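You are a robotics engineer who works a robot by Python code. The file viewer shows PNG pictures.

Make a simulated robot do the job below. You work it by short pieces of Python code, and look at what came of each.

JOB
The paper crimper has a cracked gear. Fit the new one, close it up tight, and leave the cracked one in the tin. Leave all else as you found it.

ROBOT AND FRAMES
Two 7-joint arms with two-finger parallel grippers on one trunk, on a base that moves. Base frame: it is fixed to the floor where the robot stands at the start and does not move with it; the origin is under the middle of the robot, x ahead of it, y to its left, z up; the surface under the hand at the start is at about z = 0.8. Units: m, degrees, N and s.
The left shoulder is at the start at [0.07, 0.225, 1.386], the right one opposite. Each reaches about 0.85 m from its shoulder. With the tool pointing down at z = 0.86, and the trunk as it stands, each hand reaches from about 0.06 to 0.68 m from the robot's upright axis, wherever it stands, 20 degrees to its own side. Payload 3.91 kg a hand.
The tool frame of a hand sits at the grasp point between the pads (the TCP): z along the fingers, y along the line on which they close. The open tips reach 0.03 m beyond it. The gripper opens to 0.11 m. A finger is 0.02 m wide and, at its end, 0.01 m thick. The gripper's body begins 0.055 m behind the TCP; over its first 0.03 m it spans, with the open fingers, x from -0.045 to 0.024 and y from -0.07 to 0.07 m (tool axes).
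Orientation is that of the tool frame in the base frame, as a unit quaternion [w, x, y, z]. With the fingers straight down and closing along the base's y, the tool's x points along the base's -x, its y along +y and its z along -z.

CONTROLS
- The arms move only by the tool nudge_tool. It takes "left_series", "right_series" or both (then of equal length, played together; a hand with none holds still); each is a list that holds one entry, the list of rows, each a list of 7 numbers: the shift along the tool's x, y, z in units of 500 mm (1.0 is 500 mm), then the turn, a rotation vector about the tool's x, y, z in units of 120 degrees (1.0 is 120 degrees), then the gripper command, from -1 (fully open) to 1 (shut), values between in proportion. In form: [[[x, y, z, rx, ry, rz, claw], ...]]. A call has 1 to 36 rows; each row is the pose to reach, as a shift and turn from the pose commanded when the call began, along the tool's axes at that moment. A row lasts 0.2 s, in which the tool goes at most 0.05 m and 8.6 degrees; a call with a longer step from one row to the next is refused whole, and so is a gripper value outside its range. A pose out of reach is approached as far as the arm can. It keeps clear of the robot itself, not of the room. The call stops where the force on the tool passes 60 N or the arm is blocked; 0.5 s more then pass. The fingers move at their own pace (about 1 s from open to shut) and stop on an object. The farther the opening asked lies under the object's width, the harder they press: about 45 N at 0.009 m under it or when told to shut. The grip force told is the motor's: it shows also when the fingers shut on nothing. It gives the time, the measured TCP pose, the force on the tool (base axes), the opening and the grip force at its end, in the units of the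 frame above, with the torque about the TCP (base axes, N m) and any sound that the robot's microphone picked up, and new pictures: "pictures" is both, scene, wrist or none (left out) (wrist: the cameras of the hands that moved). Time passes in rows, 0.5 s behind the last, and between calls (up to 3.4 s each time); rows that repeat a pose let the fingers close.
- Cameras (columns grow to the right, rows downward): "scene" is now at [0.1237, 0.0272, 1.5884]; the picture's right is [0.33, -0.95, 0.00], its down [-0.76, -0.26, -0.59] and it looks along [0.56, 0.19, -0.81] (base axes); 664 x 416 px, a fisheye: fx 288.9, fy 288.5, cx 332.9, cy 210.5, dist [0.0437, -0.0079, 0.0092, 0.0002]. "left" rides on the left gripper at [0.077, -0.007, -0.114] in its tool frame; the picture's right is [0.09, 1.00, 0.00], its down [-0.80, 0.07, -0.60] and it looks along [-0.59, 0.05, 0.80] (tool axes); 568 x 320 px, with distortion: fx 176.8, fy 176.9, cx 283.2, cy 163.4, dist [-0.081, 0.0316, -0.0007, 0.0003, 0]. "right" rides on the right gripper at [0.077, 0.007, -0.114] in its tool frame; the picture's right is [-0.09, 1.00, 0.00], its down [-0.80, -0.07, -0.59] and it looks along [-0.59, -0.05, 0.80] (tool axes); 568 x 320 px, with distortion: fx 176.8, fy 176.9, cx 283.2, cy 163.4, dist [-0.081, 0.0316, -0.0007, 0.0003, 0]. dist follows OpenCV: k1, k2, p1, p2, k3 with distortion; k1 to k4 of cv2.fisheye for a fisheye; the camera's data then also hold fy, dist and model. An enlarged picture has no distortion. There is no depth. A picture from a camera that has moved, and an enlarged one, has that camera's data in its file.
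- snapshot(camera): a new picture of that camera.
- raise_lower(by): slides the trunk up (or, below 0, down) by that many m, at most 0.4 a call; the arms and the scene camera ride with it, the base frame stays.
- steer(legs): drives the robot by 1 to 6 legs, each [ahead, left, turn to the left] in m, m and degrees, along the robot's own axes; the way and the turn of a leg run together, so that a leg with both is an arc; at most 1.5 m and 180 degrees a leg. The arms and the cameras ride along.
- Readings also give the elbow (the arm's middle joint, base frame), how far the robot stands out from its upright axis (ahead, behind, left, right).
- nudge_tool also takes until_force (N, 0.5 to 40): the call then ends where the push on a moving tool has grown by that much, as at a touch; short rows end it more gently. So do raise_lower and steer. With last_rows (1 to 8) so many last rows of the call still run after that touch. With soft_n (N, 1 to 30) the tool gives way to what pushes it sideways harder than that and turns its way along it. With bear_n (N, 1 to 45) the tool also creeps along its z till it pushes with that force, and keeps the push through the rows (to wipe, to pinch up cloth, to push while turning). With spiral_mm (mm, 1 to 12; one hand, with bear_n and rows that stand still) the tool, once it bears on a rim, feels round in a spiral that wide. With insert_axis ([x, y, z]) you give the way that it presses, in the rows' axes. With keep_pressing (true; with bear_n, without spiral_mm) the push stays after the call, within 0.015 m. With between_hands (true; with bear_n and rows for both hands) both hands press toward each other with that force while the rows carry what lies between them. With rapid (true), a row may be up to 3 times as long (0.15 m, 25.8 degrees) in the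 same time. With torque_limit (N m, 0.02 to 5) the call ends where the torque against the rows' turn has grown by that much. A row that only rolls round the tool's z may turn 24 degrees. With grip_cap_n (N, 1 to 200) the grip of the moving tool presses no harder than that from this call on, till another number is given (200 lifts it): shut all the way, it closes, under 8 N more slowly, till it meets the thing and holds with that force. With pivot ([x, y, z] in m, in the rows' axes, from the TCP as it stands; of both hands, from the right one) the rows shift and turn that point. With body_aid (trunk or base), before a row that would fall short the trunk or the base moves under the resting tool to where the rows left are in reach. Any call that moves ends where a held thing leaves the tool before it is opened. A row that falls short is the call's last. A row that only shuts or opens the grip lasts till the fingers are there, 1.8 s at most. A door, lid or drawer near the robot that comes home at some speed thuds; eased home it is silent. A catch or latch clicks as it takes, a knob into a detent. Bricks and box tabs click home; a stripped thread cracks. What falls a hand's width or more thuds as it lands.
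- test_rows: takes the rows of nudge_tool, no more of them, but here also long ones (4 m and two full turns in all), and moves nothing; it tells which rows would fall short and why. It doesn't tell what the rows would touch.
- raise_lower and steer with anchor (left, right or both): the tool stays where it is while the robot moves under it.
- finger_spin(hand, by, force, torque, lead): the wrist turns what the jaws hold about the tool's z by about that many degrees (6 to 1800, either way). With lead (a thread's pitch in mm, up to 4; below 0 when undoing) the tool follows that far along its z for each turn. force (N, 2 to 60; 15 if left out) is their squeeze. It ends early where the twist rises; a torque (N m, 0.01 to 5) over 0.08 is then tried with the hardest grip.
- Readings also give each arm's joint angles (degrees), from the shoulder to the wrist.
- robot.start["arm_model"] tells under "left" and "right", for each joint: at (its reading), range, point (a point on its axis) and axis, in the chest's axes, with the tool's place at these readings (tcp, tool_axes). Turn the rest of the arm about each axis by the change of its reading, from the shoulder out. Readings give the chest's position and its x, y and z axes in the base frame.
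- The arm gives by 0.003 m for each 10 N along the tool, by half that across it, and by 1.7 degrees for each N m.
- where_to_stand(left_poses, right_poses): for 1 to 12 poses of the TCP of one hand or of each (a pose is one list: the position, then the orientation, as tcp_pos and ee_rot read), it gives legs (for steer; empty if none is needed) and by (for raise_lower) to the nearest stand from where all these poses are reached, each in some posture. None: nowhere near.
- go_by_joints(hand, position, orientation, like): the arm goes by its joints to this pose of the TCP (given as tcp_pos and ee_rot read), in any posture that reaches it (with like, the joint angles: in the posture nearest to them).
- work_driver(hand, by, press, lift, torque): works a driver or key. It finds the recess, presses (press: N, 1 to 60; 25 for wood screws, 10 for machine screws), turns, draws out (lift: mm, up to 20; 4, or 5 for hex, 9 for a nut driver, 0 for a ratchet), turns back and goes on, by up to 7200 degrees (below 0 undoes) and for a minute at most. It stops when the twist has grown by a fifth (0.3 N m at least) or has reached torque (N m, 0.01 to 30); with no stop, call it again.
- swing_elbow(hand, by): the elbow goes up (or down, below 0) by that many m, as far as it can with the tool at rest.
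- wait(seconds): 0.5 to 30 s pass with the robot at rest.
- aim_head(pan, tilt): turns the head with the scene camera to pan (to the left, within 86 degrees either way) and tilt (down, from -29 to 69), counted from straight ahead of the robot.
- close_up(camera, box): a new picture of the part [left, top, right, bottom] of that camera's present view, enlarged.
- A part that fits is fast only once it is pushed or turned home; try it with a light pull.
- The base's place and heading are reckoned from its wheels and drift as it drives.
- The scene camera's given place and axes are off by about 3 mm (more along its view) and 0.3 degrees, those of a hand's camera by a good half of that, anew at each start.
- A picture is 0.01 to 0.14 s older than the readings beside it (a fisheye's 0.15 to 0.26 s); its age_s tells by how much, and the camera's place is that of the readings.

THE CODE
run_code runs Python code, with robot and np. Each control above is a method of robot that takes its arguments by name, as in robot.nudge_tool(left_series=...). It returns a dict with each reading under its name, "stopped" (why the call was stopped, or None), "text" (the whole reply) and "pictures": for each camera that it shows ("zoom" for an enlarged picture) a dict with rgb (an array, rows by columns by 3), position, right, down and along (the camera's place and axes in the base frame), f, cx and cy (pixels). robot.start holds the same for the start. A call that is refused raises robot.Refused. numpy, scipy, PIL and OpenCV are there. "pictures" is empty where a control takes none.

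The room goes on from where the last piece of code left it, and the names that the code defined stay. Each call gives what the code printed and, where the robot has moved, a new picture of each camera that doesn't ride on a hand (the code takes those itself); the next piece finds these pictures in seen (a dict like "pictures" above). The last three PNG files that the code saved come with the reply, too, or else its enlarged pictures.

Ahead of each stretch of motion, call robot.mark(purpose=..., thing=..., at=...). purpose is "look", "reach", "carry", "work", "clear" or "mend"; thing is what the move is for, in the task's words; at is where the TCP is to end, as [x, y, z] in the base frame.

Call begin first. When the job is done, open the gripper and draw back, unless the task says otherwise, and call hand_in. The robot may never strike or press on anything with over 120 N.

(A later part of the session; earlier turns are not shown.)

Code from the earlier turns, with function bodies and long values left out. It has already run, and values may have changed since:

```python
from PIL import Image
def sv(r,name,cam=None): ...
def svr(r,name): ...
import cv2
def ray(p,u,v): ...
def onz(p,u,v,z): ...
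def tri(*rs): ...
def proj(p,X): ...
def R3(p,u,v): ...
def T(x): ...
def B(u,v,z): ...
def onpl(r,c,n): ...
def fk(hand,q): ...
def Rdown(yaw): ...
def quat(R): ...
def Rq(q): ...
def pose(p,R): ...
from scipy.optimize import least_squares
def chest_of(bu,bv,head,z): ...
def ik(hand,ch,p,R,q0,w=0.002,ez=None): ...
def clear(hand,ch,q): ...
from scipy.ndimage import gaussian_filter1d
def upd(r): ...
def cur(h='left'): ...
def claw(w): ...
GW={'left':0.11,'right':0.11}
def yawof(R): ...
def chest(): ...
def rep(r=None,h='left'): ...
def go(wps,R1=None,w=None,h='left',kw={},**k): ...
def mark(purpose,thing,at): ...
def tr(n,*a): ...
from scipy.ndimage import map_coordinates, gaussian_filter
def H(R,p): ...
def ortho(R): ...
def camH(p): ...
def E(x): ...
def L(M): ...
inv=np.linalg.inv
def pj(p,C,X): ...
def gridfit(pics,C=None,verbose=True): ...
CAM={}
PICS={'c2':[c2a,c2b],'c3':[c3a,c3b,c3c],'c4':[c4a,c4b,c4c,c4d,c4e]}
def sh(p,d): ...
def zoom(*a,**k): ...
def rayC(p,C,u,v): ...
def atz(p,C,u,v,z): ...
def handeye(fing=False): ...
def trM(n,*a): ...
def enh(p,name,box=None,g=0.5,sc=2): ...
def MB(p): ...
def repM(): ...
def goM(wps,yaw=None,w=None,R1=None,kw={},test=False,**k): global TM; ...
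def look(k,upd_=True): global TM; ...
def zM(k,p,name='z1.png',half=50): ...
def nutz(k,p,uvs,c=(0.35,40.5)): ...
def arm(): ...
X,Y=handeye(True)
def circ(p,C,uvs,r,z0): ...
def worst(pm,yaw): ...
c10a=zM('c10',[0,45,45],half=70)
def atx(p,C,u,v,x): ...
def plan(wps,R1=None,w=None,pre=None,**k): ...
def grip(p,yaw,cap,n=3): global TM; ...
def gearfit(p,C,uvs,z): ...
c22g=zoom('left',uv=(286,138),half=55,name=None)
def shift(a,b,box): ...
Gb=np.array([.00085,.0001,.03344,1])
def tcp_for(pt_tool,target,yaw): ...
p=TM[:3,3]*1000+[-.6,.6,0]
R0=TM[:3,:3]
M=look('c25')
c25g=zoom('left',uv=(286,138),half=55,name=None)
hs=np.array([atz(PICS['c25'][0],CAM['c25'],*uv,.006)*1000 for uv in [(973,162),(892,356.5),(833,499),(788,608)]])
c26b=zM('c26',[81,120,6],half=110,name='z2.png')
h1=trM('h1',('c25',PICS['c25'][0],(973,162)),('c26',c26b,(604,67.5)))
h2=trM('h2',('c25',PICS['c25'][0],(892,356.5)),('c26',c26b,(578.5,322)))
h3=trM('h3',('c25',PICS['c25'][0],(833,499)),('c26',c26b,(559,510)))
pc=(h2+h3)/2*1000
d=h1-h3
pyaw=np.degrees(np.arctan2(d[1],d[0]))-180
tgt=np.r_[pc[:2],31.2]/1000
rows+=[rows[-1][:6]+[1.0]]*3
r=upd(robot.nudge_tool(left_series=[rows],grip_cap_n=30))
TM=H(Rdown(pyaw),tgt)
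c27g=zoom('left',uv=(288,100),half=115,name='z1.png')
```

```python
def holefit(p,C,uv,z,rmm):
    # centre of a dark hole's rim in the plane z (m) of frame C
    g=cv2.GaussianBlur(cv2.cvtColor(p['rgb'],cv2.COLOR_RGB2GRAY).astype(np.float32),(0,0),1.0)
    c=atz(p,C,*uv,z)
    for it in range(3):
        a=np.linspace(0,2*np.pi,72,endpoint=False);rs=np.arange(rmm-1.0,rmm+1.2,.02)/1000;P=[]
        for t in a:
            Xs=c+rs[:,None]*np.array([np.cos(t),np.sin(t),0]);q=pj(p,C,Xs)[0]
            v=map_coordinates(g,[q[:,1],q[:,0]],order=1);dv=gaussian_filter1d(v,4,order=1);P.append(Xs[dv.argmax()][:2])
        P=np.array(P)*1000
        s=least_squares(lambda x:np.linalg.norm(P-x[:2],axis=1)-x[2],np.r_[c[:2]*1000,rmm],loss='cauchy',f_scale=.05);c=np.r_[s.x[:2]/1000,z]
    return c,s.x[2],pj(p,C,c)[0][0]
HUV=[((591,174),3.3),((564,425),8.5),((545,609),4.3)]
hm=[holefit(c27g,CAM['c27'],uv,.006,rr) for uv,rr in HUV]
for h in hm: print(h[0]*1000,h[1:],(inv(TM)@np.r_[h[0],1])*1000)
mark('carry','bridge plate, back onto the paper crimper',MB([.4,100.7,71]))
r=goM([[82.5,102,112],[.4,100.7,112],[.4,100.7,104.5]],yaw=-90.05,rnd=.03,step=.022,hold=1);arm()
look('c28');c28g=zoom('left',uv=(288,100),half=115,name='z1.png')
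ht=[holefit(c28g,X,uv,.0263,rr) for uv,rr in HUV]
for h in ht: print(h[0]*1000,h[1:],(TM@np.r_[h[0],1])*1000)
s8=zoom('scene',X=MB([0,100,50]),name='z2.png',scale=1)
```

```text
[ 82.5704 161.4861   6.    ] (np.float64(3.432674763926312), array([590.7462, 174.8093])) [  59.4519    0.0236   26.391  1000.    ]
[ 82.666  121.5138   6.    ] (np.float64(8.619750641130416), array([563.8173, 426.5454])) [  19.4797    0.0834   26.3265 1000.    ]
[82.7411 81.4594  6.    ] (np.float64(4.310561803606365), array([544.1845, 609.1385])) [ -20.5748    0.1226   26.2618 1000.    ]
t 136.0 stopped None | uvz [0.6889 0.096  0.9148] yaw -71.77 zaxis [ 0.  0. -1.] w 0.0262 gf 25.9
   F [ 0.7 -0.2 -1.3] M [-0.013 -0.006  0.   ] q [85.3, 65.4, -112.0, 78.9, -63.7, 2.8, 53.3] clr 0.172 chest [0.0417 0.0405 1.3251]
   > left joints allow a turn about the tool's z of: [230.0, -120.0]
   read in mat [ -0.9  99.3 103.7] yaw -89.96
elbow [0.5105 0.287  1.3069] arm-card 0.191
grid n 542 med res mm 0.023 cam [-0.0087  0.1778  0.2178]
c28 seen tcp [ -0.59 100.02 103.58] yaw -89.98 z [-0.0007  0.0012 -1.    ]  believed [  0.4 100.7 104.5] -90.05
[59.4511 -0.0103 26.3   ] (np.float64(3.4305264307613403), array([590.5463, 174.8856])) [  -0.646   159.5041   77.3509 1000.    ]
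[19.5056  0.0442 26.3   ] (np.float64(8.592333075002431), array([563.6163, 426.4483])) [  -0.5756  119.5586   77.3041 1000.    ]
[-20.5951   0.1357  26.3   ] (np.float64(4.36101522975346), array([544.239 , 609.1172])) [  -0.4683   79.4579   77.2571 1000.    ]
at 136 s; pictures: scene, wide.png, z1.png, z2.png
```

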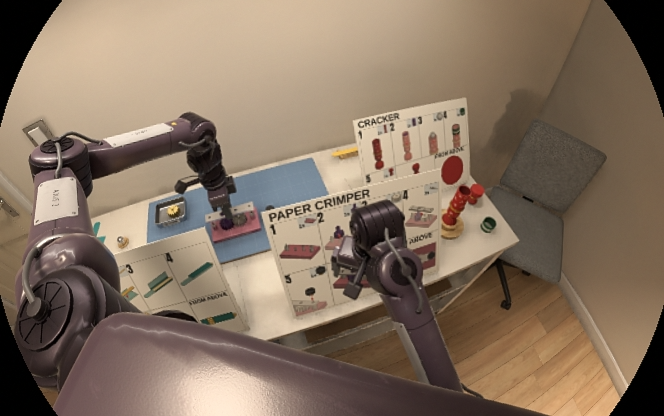

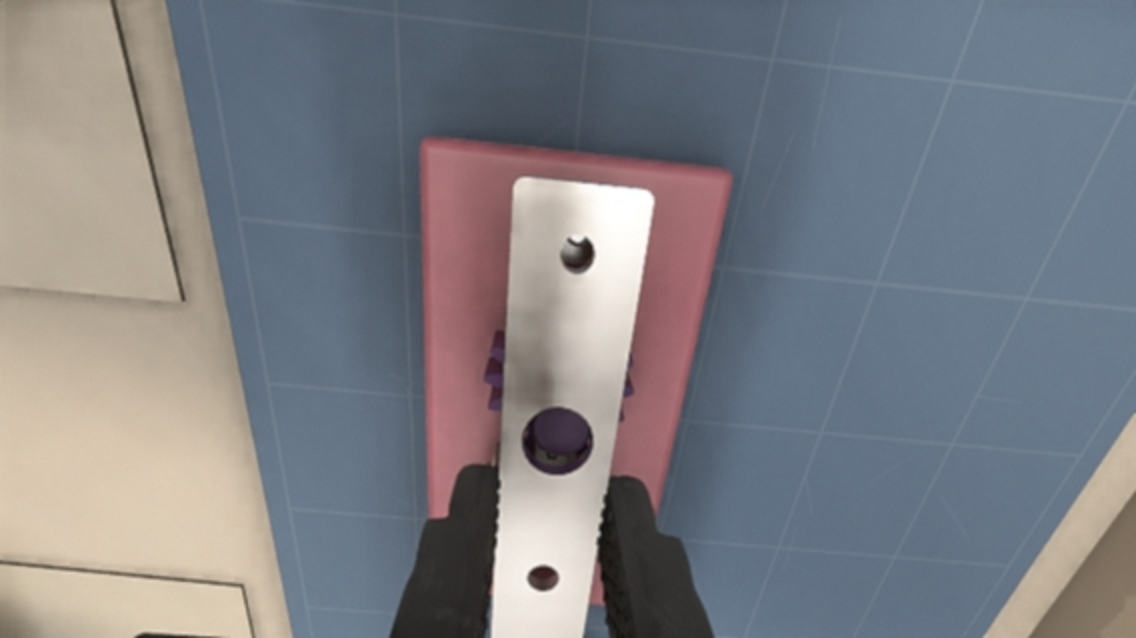

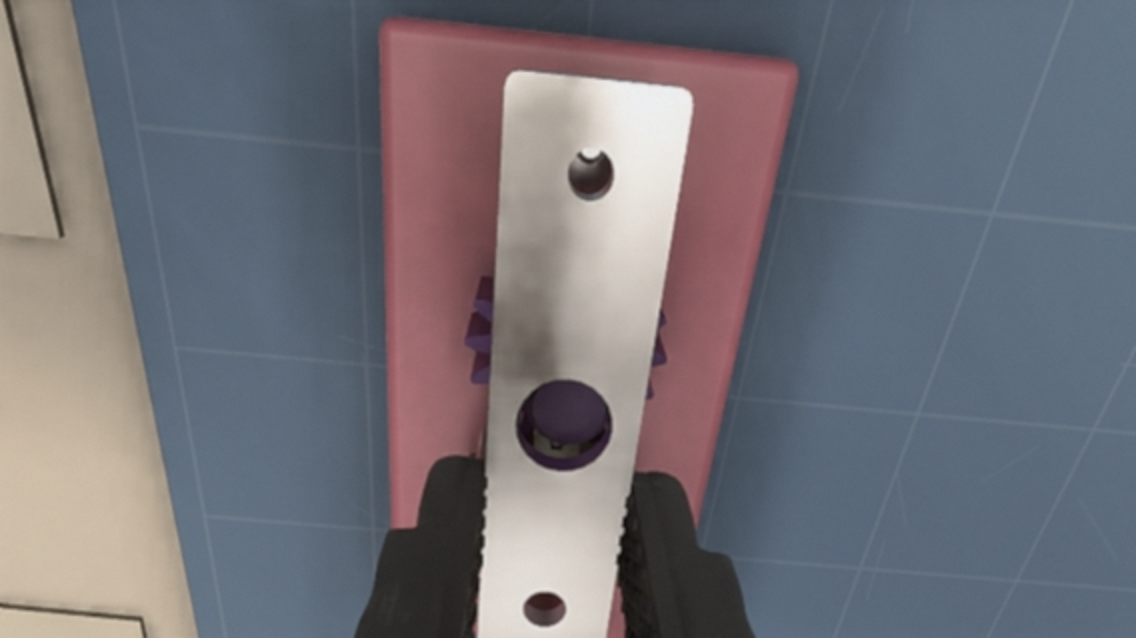

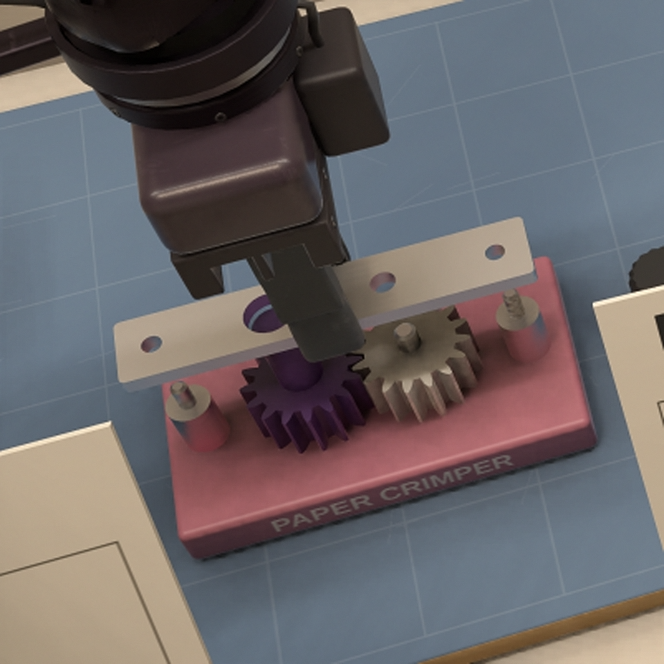

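```python
R0=TM[:3,:3];dxy=[.95,.8];rz=0.17/120
rows=[]
for dz in [0,0.5,1.5,3,5,7.5,10,13,15.5,17.5,19,20.5,22,24,26,28,30,32,33.5,35]:
    rows.append([float(x) for x in R0.T@np.array(dxy+[-dz])/500]+[0,0,rz,1.])
r=upd(robot.nudge_tool(left_series=[rows],until_force=5));rep(r);repM()
look('c29');c29g=zoom('left',uv=(288,100),half=115,name='z1.png')
for h in ht: print((TM@np.r_[h[0],1])*1000)
print('slip',shift(c28g,c29g,(490,60,710,130)))
s8=zoom('scene',X=MB([0,100,40]),name='z2.png',scale=2)
```

```text
t 140.7 stopped stopped in row 20 (left hand): the force on the tool changed by as much as was asked; the commanded pose now lies on the row's line, as far along as the tool got | uvz [0.689  0.0964 0.8822] yaw -71.77 zaxis [ 0.  0. -1.] w 0.0262 gf 26.1
   F [1.  0.9 0.9] M [-0.06  -0.022 -0.02 ] q [80.7, 62.9, -112.2, 75.1, -59.3, 3.2, 52.6] clr 0.171 chest [0.0412 0.0408 1.3251]
   > left joints allow a turn about the tool's z of: [230.0, -130.0]
   > stopped in row 20 (left hand): the force on the tool changed by as much as was asked; the commanded pose now lies on the row's line, as far along as the tool got
   read in mat [-0.7 99.8 71.1] yaw -89.96
grid n 451 med res mm 0.019 cam [-0.0084  0.1792  0.1855]
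c29 seen tcp [ -0.3  101.51  71.27] yaw -90.04 z [ 0.      0.0017 -1.    ]  believed [ -0.59 100.02 103.58] -89.98
[  -0.2667  161.0042   45.0709 1000.    ]
[  -0.2379  121.0587   45.0019 1000.    ]
[  -0.1723   80.958    44.9326 1000.    ]
slip (array([0, 0]), 0.9873188734054565)
at 141 s; pictures: scene, wide.png, z1.png, z2.png
```

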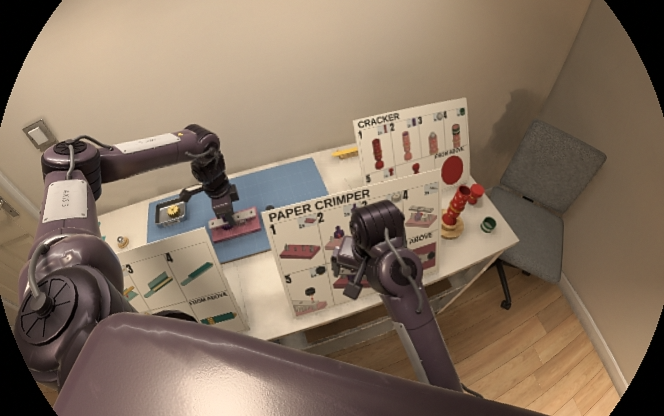

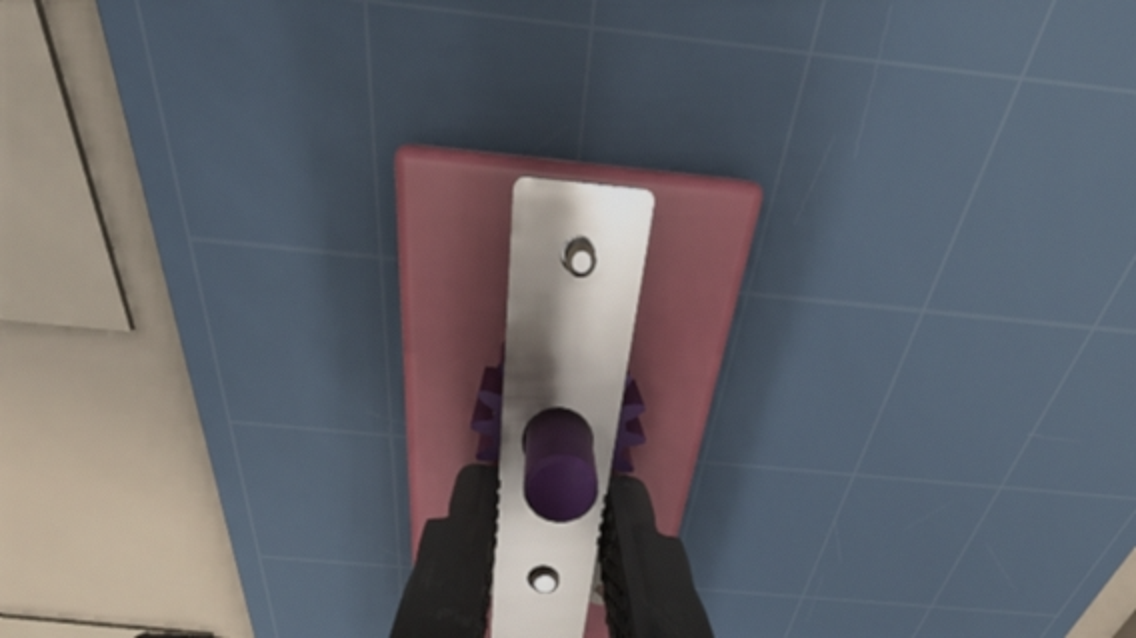

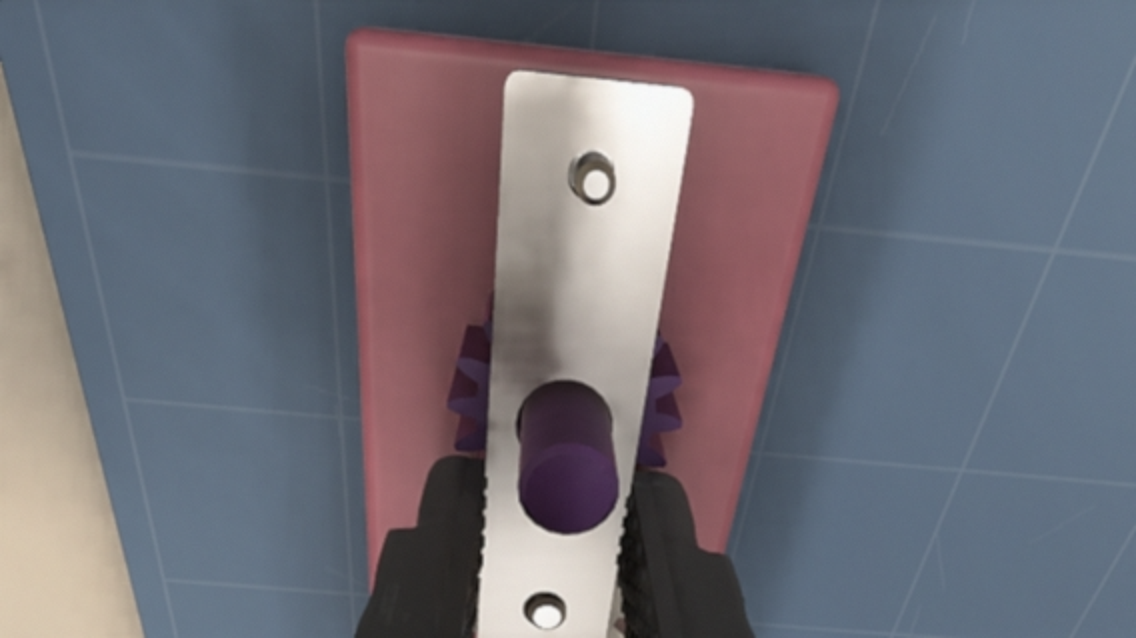

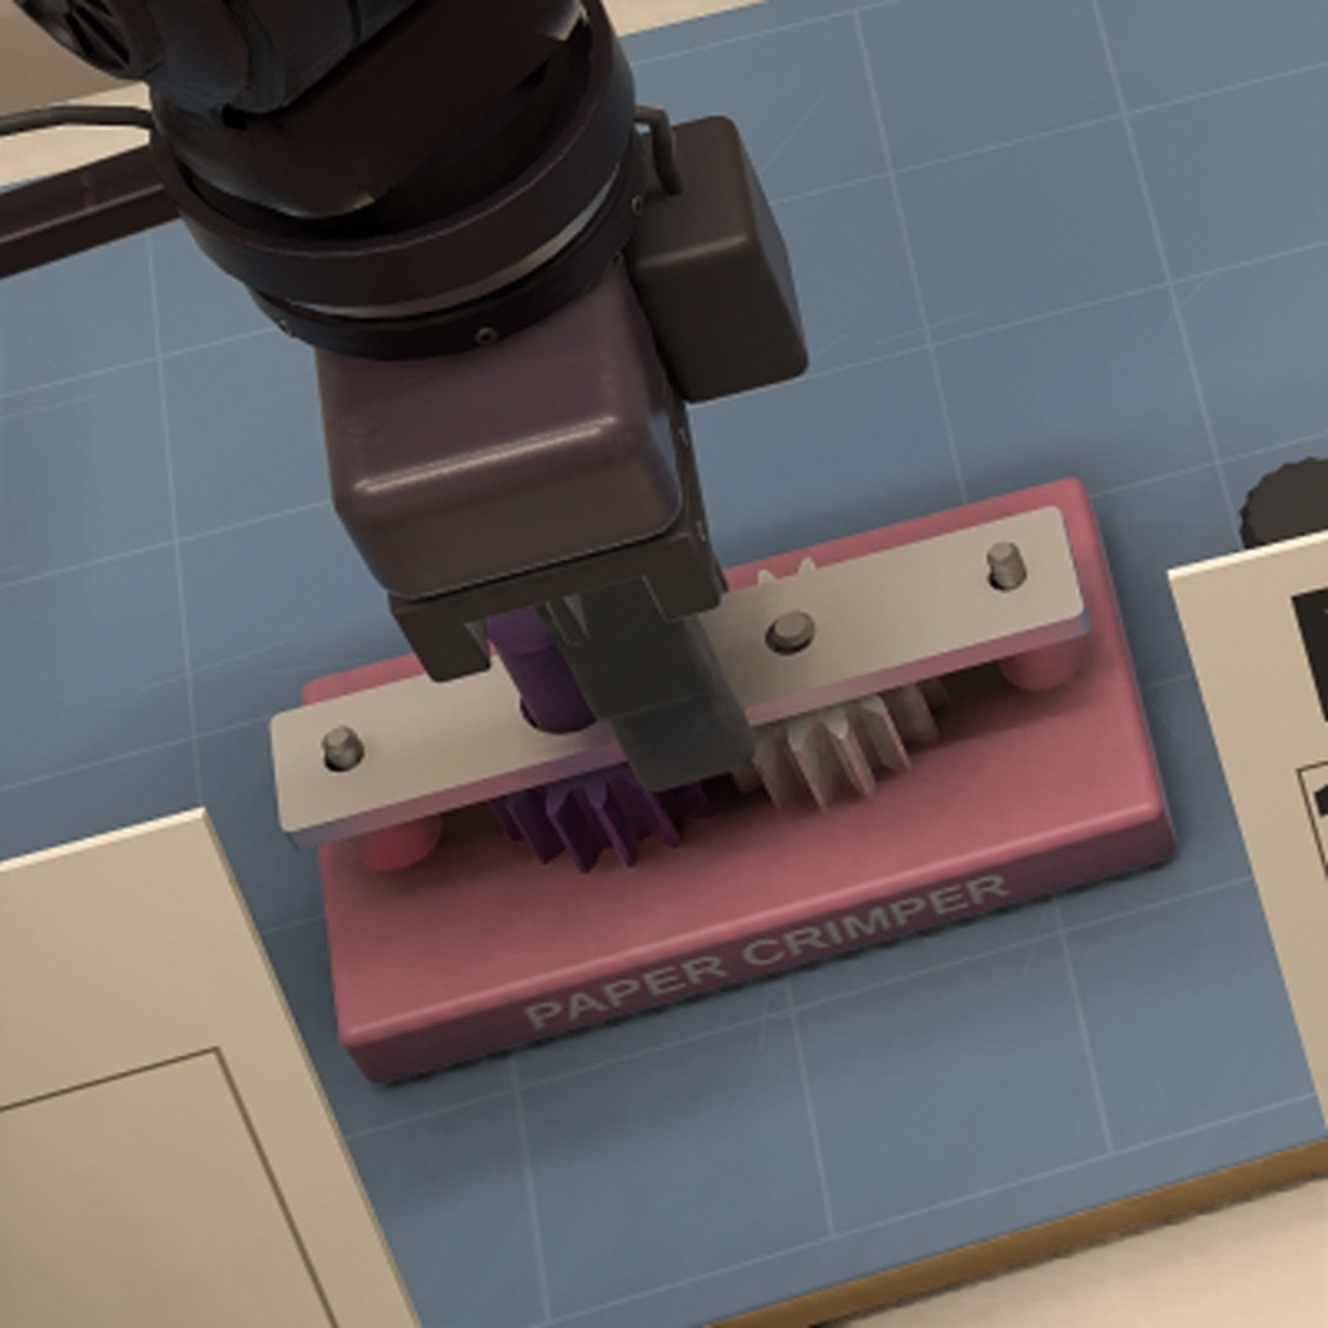

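```python
nn=trM('nut',('c21',PICS['c21'][0],(643,201)),('c22',PICS['c22'][0],(652,212)))
mark('clear','bridge plate',MB([0,100,92]))
r=upd(robot.nudge_tool(left_series=[[[0,0,0,0,0,0,claw(.040)]]]));GW['left']=.040;rep(r)
mark('reach','thumb nut',MB([15.1,-14.7,37]))
r=goM([[-.3,101,97],[15.1,-14.7,94],[15.1,-14.7,58]],yaw=-45,rnd=.02,step=.028,rspan=(.2,.9),hold=1);arm()
look('c30');c30a=zM('c30',[15,-15,20],half=55);c30b=zM('c30',[0,55,45],half=75,name='z2.png')
```

```text
nut [ 15.19 -14.53  21.58] [0.01 0.01]
t 142.0 stopped None | uvz [0.6887 0.0965 0.8817] yaw -72.02 zaxis [ 0.  0. -1.] w 0.0397 gf 0.0
   F [-0.2 -0.6  0.6] M [0.019 0.025 0.01 ] q [80.6, 62.9, -112.2, 75.1, -59.2, 3.3, 52.6] clr 0.170 chest [0.0414 0.0406 1.3251]
   > left_mean force: [0.35, 0.03, 0.27]
   > right_mean force: [-0.04, -0.17, -0.01]
   > left joints allow a turn about the tool's z of: [230.0, -130.0]
t 144.5 stopped None | uvz [ 0.7034 -0.0198  0.8688] yaw -27.29 zaxis [-0.0011 -0.0017 -1.    ] w 0.0397 gf 0.1
   F [ 0.8 -0.6  1.4] M [0.032 0.031 0.02 ] q [74.7, 42.6, -103.0, 56.0, -64.0, 3.4, 98.6] clr 0.166 chest [0.0406 0.0409 1.3251]
   > left joints allow a turn about the tool's z of: [290.0, -80.0]
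   read in mat [ 15.3 -16.2  57.7] yaw -45.48
elbow [0.5271 0.1748 1.2581] arm-card 0.166
grid n 466 med res mm 0.019 cam [-0.0446  0.0346  0.1725]
c30 seen tcp [ 15.41 -15.42  58.23] yaw -45.48 z [-0.0034 -0.0014 -1.    ]  believed [ 15.1 -14.7  58. ] -45.00
at 145 s; pictures: scene, wide.png, z1.png, z2.png
```

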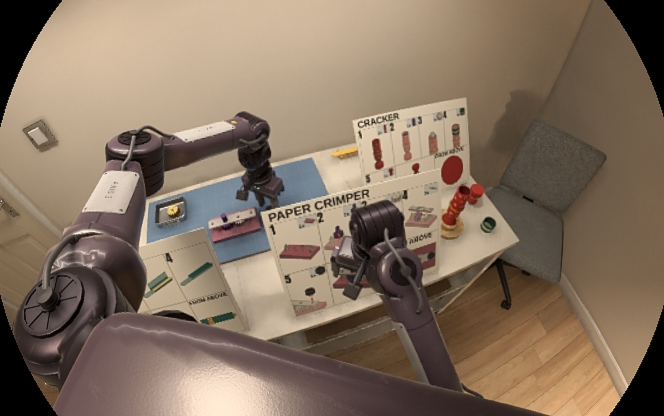

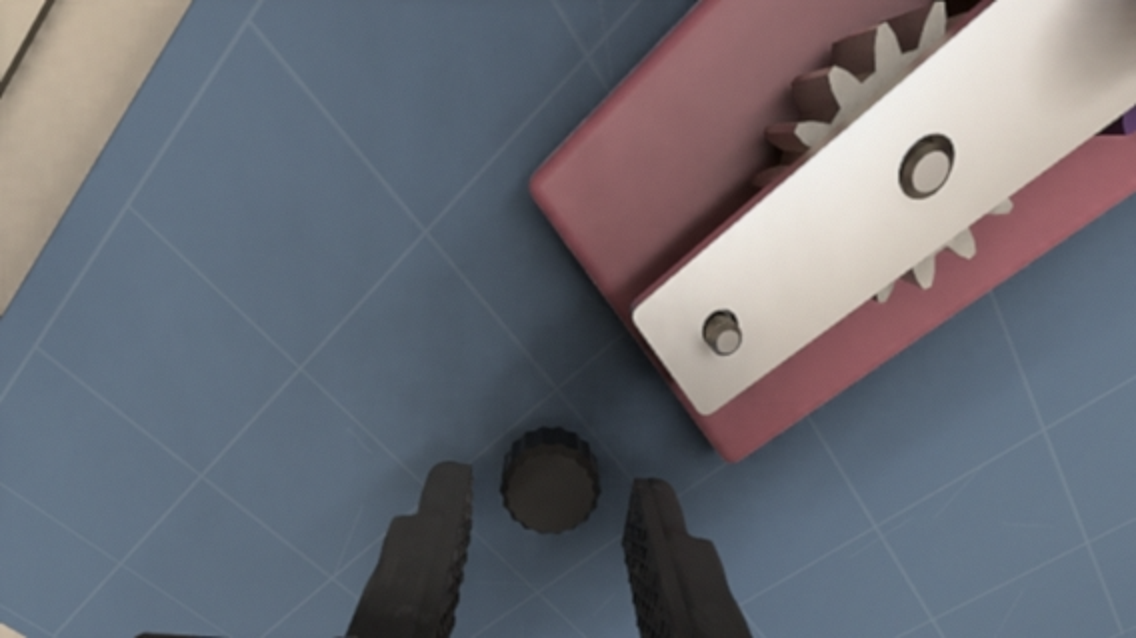

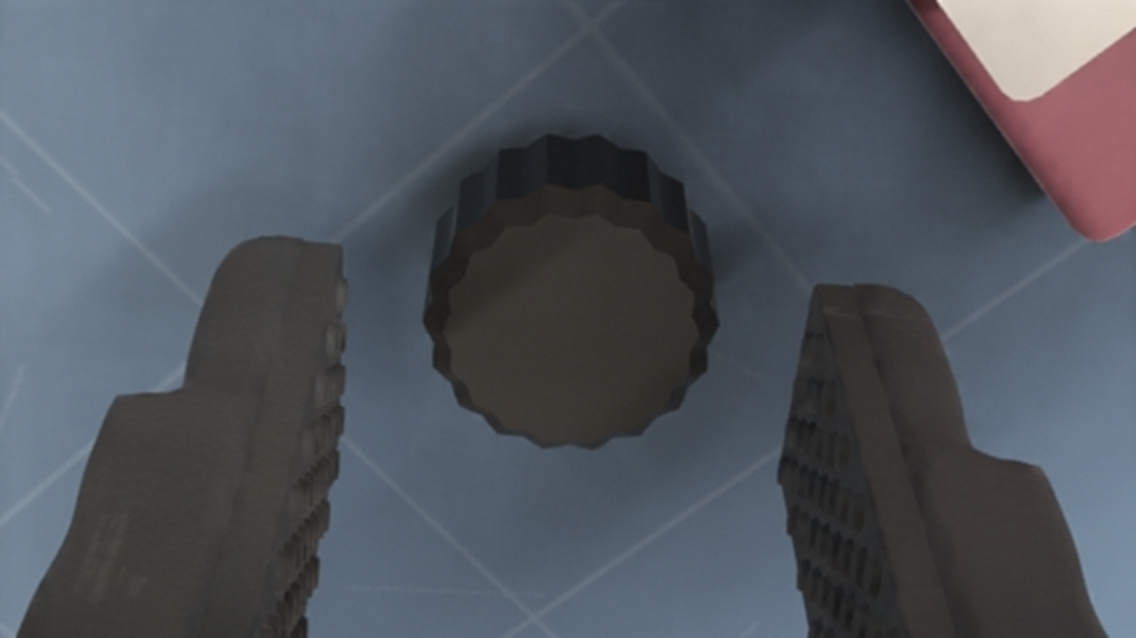

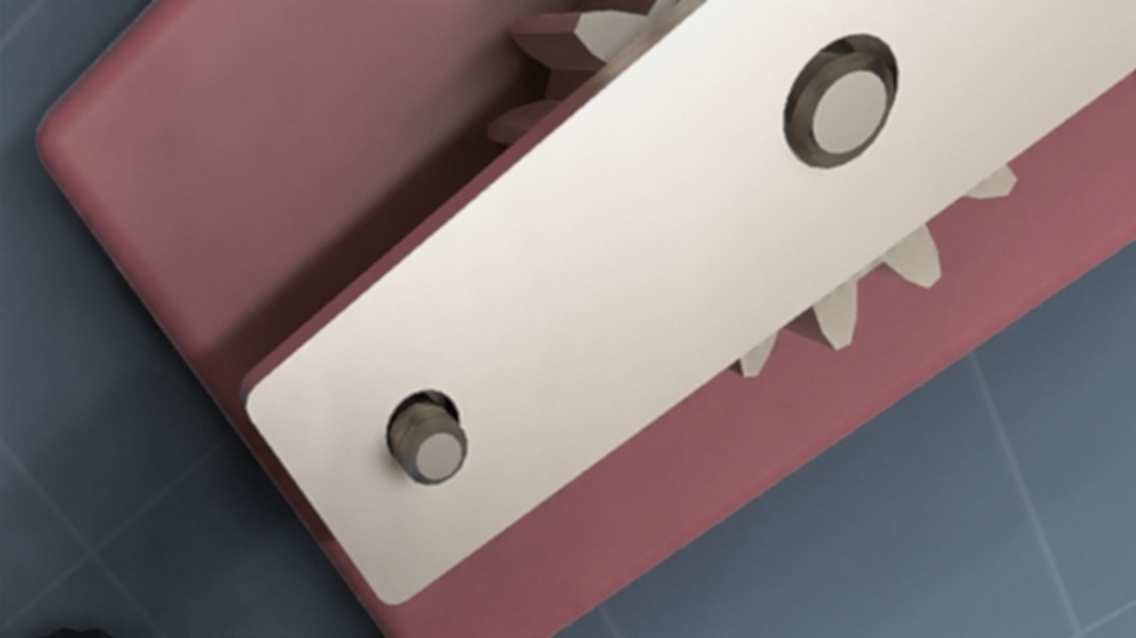

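```python
print('stud',atz(c30b,CAM['c30'],437,455,.052)*1000, atz(c10a,CAM['c10'],523,399,.052)*1000)
pts=np.array([atz(c30a,CAM['c30'],*uv,.022) for uv in [(551,214),(596,215),(547,448),(591,449)]])*1000;nc=pts.mean(0);print(nc,np.linalg.norm(pts-nc,axis=1))
tgt=np.r_[nc[:2],36.8]/1000
rows=plan([tgt+[0,0,.012],tgt],Rdown(-45),None,start=(TM[:3,3],TM[:3,:3]),step=.01,rnd=.004)
rows+=[rows[-1][:6]+[1.0]]*3
r=upd(robot.nudge_tool(left_series=[rows],grip_cap_n=25));GW['left']=0.;TM=H(Rdown(-45),tgt);rep(r)
look('c31');c31g=zoom('left',uv=(286,138),half=50,name='z2.png')
mark('carry','thumb nut, onto its stud',MB([.4,40.5,86]))
r=goM([[15.2,-14.6,102],[.4,40.4,102],[.4,40.4,92.5]],yaw=-45,rnd=.018,step=.02,hold=1);arm()
look('c32');c32g=zoom('left',uv=(286,138),half=50,name=None)
print('slip',shift(c31g,c32g,(450,230,690,560)))
a=np.clip(c32g['rgb'].astype(float)*2.5,0,255).astype(np.uint8);Image.fromarray(a).save('z1.png')
s8=zoom('scene',X=MB([0,60,50]),name='z2.png',scale=1)
```

```text
stud [ 0.2067 40.4036 52.    ] [ 0.4348 40.4262 52.    ]
[ 15.4891 -15.2977  22.    ] [12.3244 12.2826 12.3004 12.3512]
t 147.4 stopped None | uvz [ 0.7021 -0.0183  0.8475] yaw -26.35 zaxis [ 0.0017 -0.0011 -1.    ] w 0.0269 gf 21.8
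   F [-0.9  0.1  0.8] M [ 0.016 -0.016  0.06 ] q [72.0, 40.6, -102.9, 52.5, -61.8, 3.4, 98.5] clr 0.152 chest [0.0404 0.0408 1.3251]
   > left_mean force: [-0.43, 0.12, 0.85]
   > right_mean force: [0.07, 0.15, -0.25]
   > left joints allow a turn about the tool's z of: [290.0, -90.0]
grid n 344 med res mm 0.019 cam [-0.0467  0.0334  0.1506]
c31 seen tcp [ 14.48 -15.43  36.47] yaw -44.61 z [ 0.0002  0.0008 -1.    ]  believed [ 15.49 -15.3   36.8 ] -45.00
t 149.7 stopped None | uvz [0.6898 0.0378 0.9029] yaw -26.96 zaxis [ 0.0028  0.0006 -1.    ] w 0.0269 gf 22.0
   F [-1.   0.5 -0.1] M [ 0.003  0.009 -0.02 ] q [77.4, 56.5, -101.5, 72.2, -66.6, -0.3, 99.9] clr 0.172 chest [0.0406 0.0422 1.3257]
   > left joints allow a turn about the tool's z of: [290.0, -80.0]
   read in mat [ 0.8 41.2 91.8] yaw -45.15
elbow [0.5236 0.2423 1.2821] arm-card 0.181
grid n 600 med res mm 0.020 cam [-0.0598  0.0901  0.2065]
c32 seen tcp [ 1.05 40.62 92.37] yaw -45.13 z [ 0.0012  0.0003 -1.    ]  believed [ 0.4 40.4 92.5] -45.00
slip (array([0, 0]), 0.8393865823745728)
at 150 s; pictures: scene, wide.png, z1.png, z2.png
```

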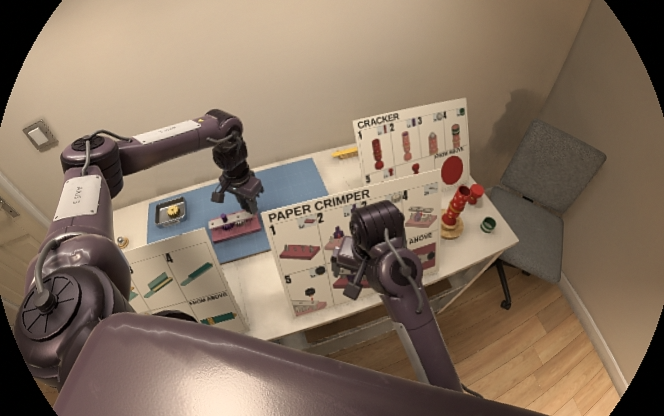

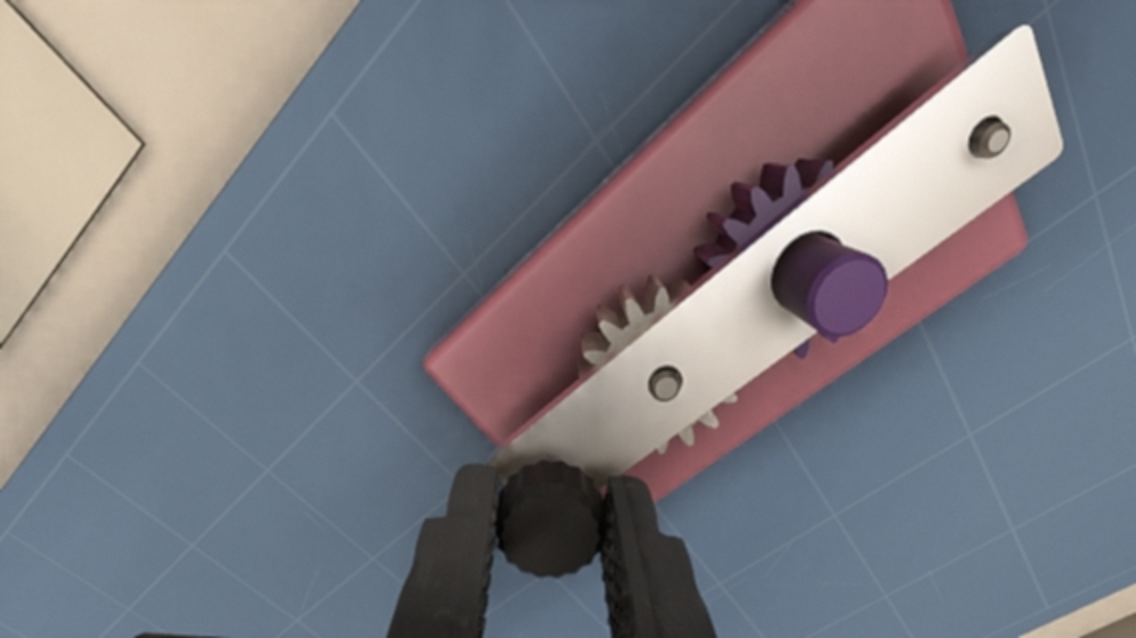

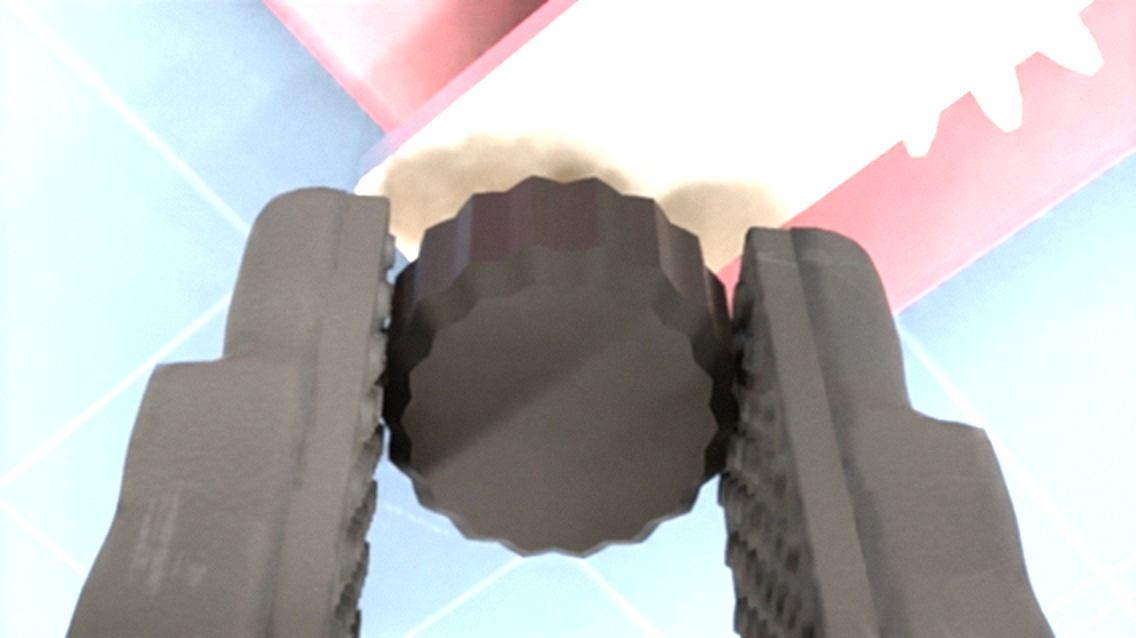

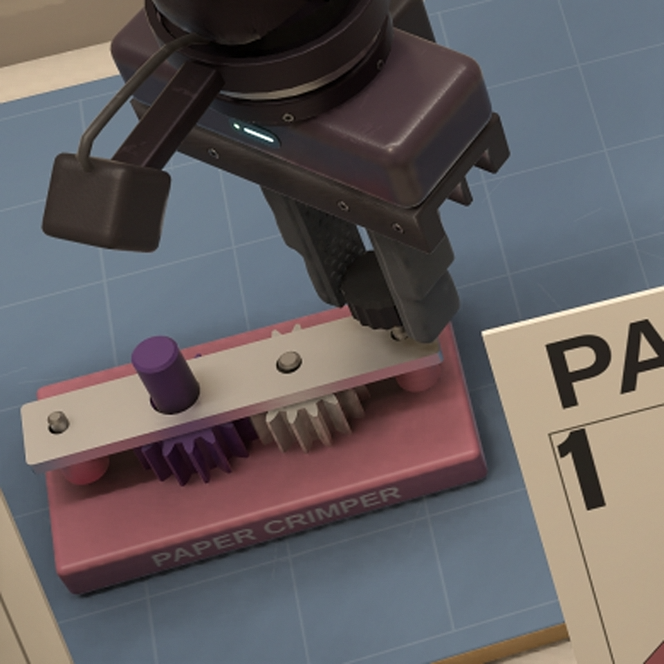

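```python
P=np.array([atz(c32g,X,*uv,.0145)[:2] for uv in [(537,283),(592,284),(526,553),(582,555),(410,404),(409,451),(712,382),(716,429)]])*1000
s=least_squares(lambda x:np.linalg.norm(P-x[:2],axis=1)-x[2],[0,0,12]);print('nut in tool',s.x,s.fun.round(2))
Nb=np.r_[s.x[:2]/1000,.0365,1];e=(TM@Nb)[:3]*1000;print('nut bottom',e)
R0=TM[:3,:3];dxy=list(np.clip(np.array([.35,40.45])-e[:2],-1.5,1.5)*.9);print(dxy)
rows=[[float(x) for x in R0.T@np.array(dxy+[-dz])/500]+[0,0,0,1.] for dz in [0.5,1.5,2.5,3.5,4.5,5.5,6.5,7.5,8.5,9.5]]
r=upd(robot.nudge_tool(left_series=[rows],until_force=4));rep(r);repM()
look('c33');print('nut bottom',(TM@Nb)[:3]*1000)
c33g=zoom('left',uv=(286,138),half=50,name=None);print('slip',shift(c32g,c33g,(450,230,690,560)))
s8=zoom('scene',X=MB([0,60,50]),name='z2.png',scale=1)
```

```text
nut in tool [ 0.0351  0.2597 11.9025] [ 0.22  0.18  0.17  0.15 -0.34 -0.03 -0.12 -0.23]
nut bottom [ 1.2563 40.8415 55.87  ]
[np.float64(-0.8156568203040616), np.float64(-0.3523441379140351)]
t 152.1 stopped stopped in row 10 (left hand): the force on the tool changed by as much as was asked; the commanded pose now lies on the row's line, as far along as the tool got | uvz [0.6885 0.0365 0.8968] yaw -26.96 zaxis [ 0.0017 -0.0011 -1.    ] w 0.0269 gf 21.7
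   F [-0.4 -1.4  0.6] M [-0.006  0.013  0.   ] q [76.5, 56.1, -101.6, 71.6, -65.8, -0.3, 99.7] clr 0.171 chest [0.0408 0.0416 1.3257]
   > left joints allow a turn about the tool's z of: [290.0, -80.0]
   > stopped in row 10 (left hand): the force on the tool changed by as much as was asked; the commanded pose now lies on the row's line, as far along as the tool got
   read in mat [-0.4 39.9 85.7] yaw -45.15
grid n 560 med res mm 0.019 cam [-0.0602  0.0899  0.1995]
c33 seen tcp [ 0.52 40.36 85.44] yaw -45.16 z [ 0.0008 -0.0003 -1.    ]  believed [ 1.05 40.62 92.37] -45.13
nut bottom [ 0.7048 40.5567 48.9379]
slip (array([0, 0]), 0.9831639528274536)
at 152 s; pictures: scene, wide.png, z2.png
```

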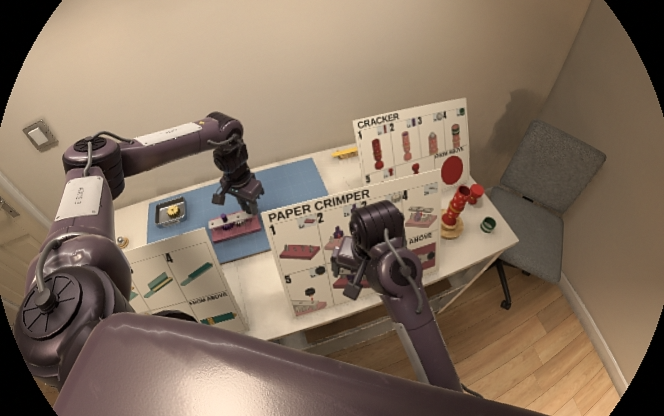

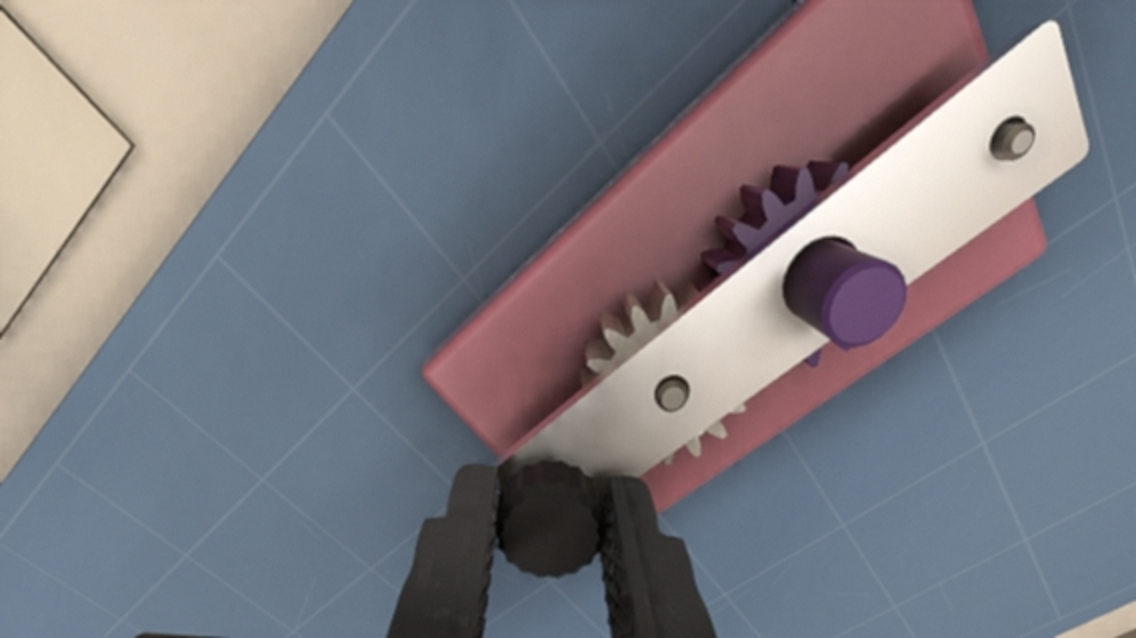

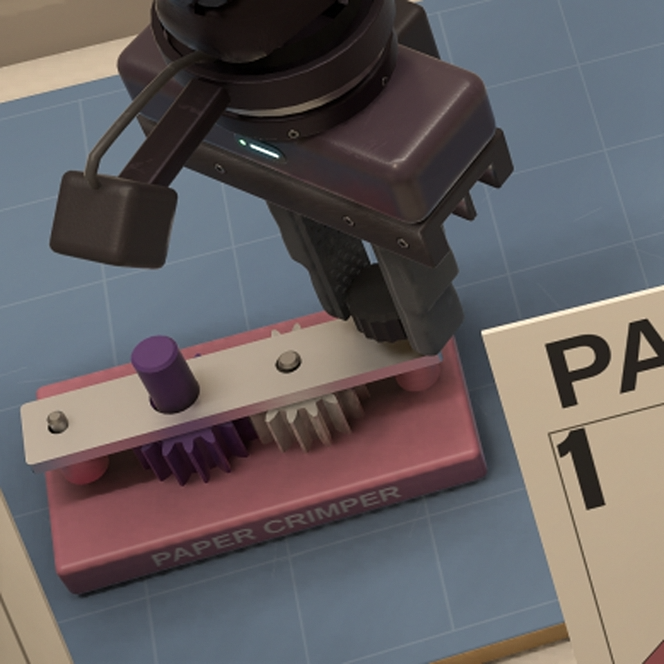

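```python
mark('work','thumb nut, screwed down',MB([.4,40.5,81.5]))
rows=[[0,0,0,0,0,a/120,1.] for a in (5,15,30,50,70,90,110,130,150,170,190,210,228,240)]
try:
    print(robot.test_rows(left_series=[rows])['text'])
    r=upd(robot.nudge_tool(left_series=[rows],bear_n=4,torque_limit=0.2));rep(r);repM();arm()
    look('c34');print('nut bottom',(TM@Nb)[:3]*1000)
    c34g=zoom('left',uv=(286,138),half=50,name='z1.png');print('slip',shift(c32g,c34g,(450,230,690,560)))
except robot.Refused as e: print('refused',e)
```

```text
every row is in reach
t 155.3 stopped None | uvz [0.6895 0.0368 0.8957] yaw 93.16 zaxis [-0.0018 -0.0009 -1.    ] w 0.0269 gf 21.4
   F [ 0.1 -0.8  4.7] M [0.022 0.035 0.03 ] q [97.9, 48.7, -140.0, 75.8, -47.7, 14.9, -125.8] clr 0.172 chest [0.0395 0.0404 1.3262]
   > left joints allow a turn about the tool's z of: [50.0, -320.0]
   read in mat [ 0.5 40.2 84.6] yaw 74.97
elbow [0.5286 0.2056 1.3416] arm-card 0.181
grid n 543 med res mm 0.025 cam [-0.0114 -0.0364  0.199 ]
c34 seen tcp [ 0.62 40.69 84.73] yaw 75.11 z [-0.0017 -0.002  -1.    ]  believed [ 0.52 40.36 85.44] -45.16
nut bottom [ 0.2941 40.6454 48.2309]
slip (array([0, 0]), 0.9290801882743835)
at 155 s; pictures: scene, wide.png, z1.png
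```

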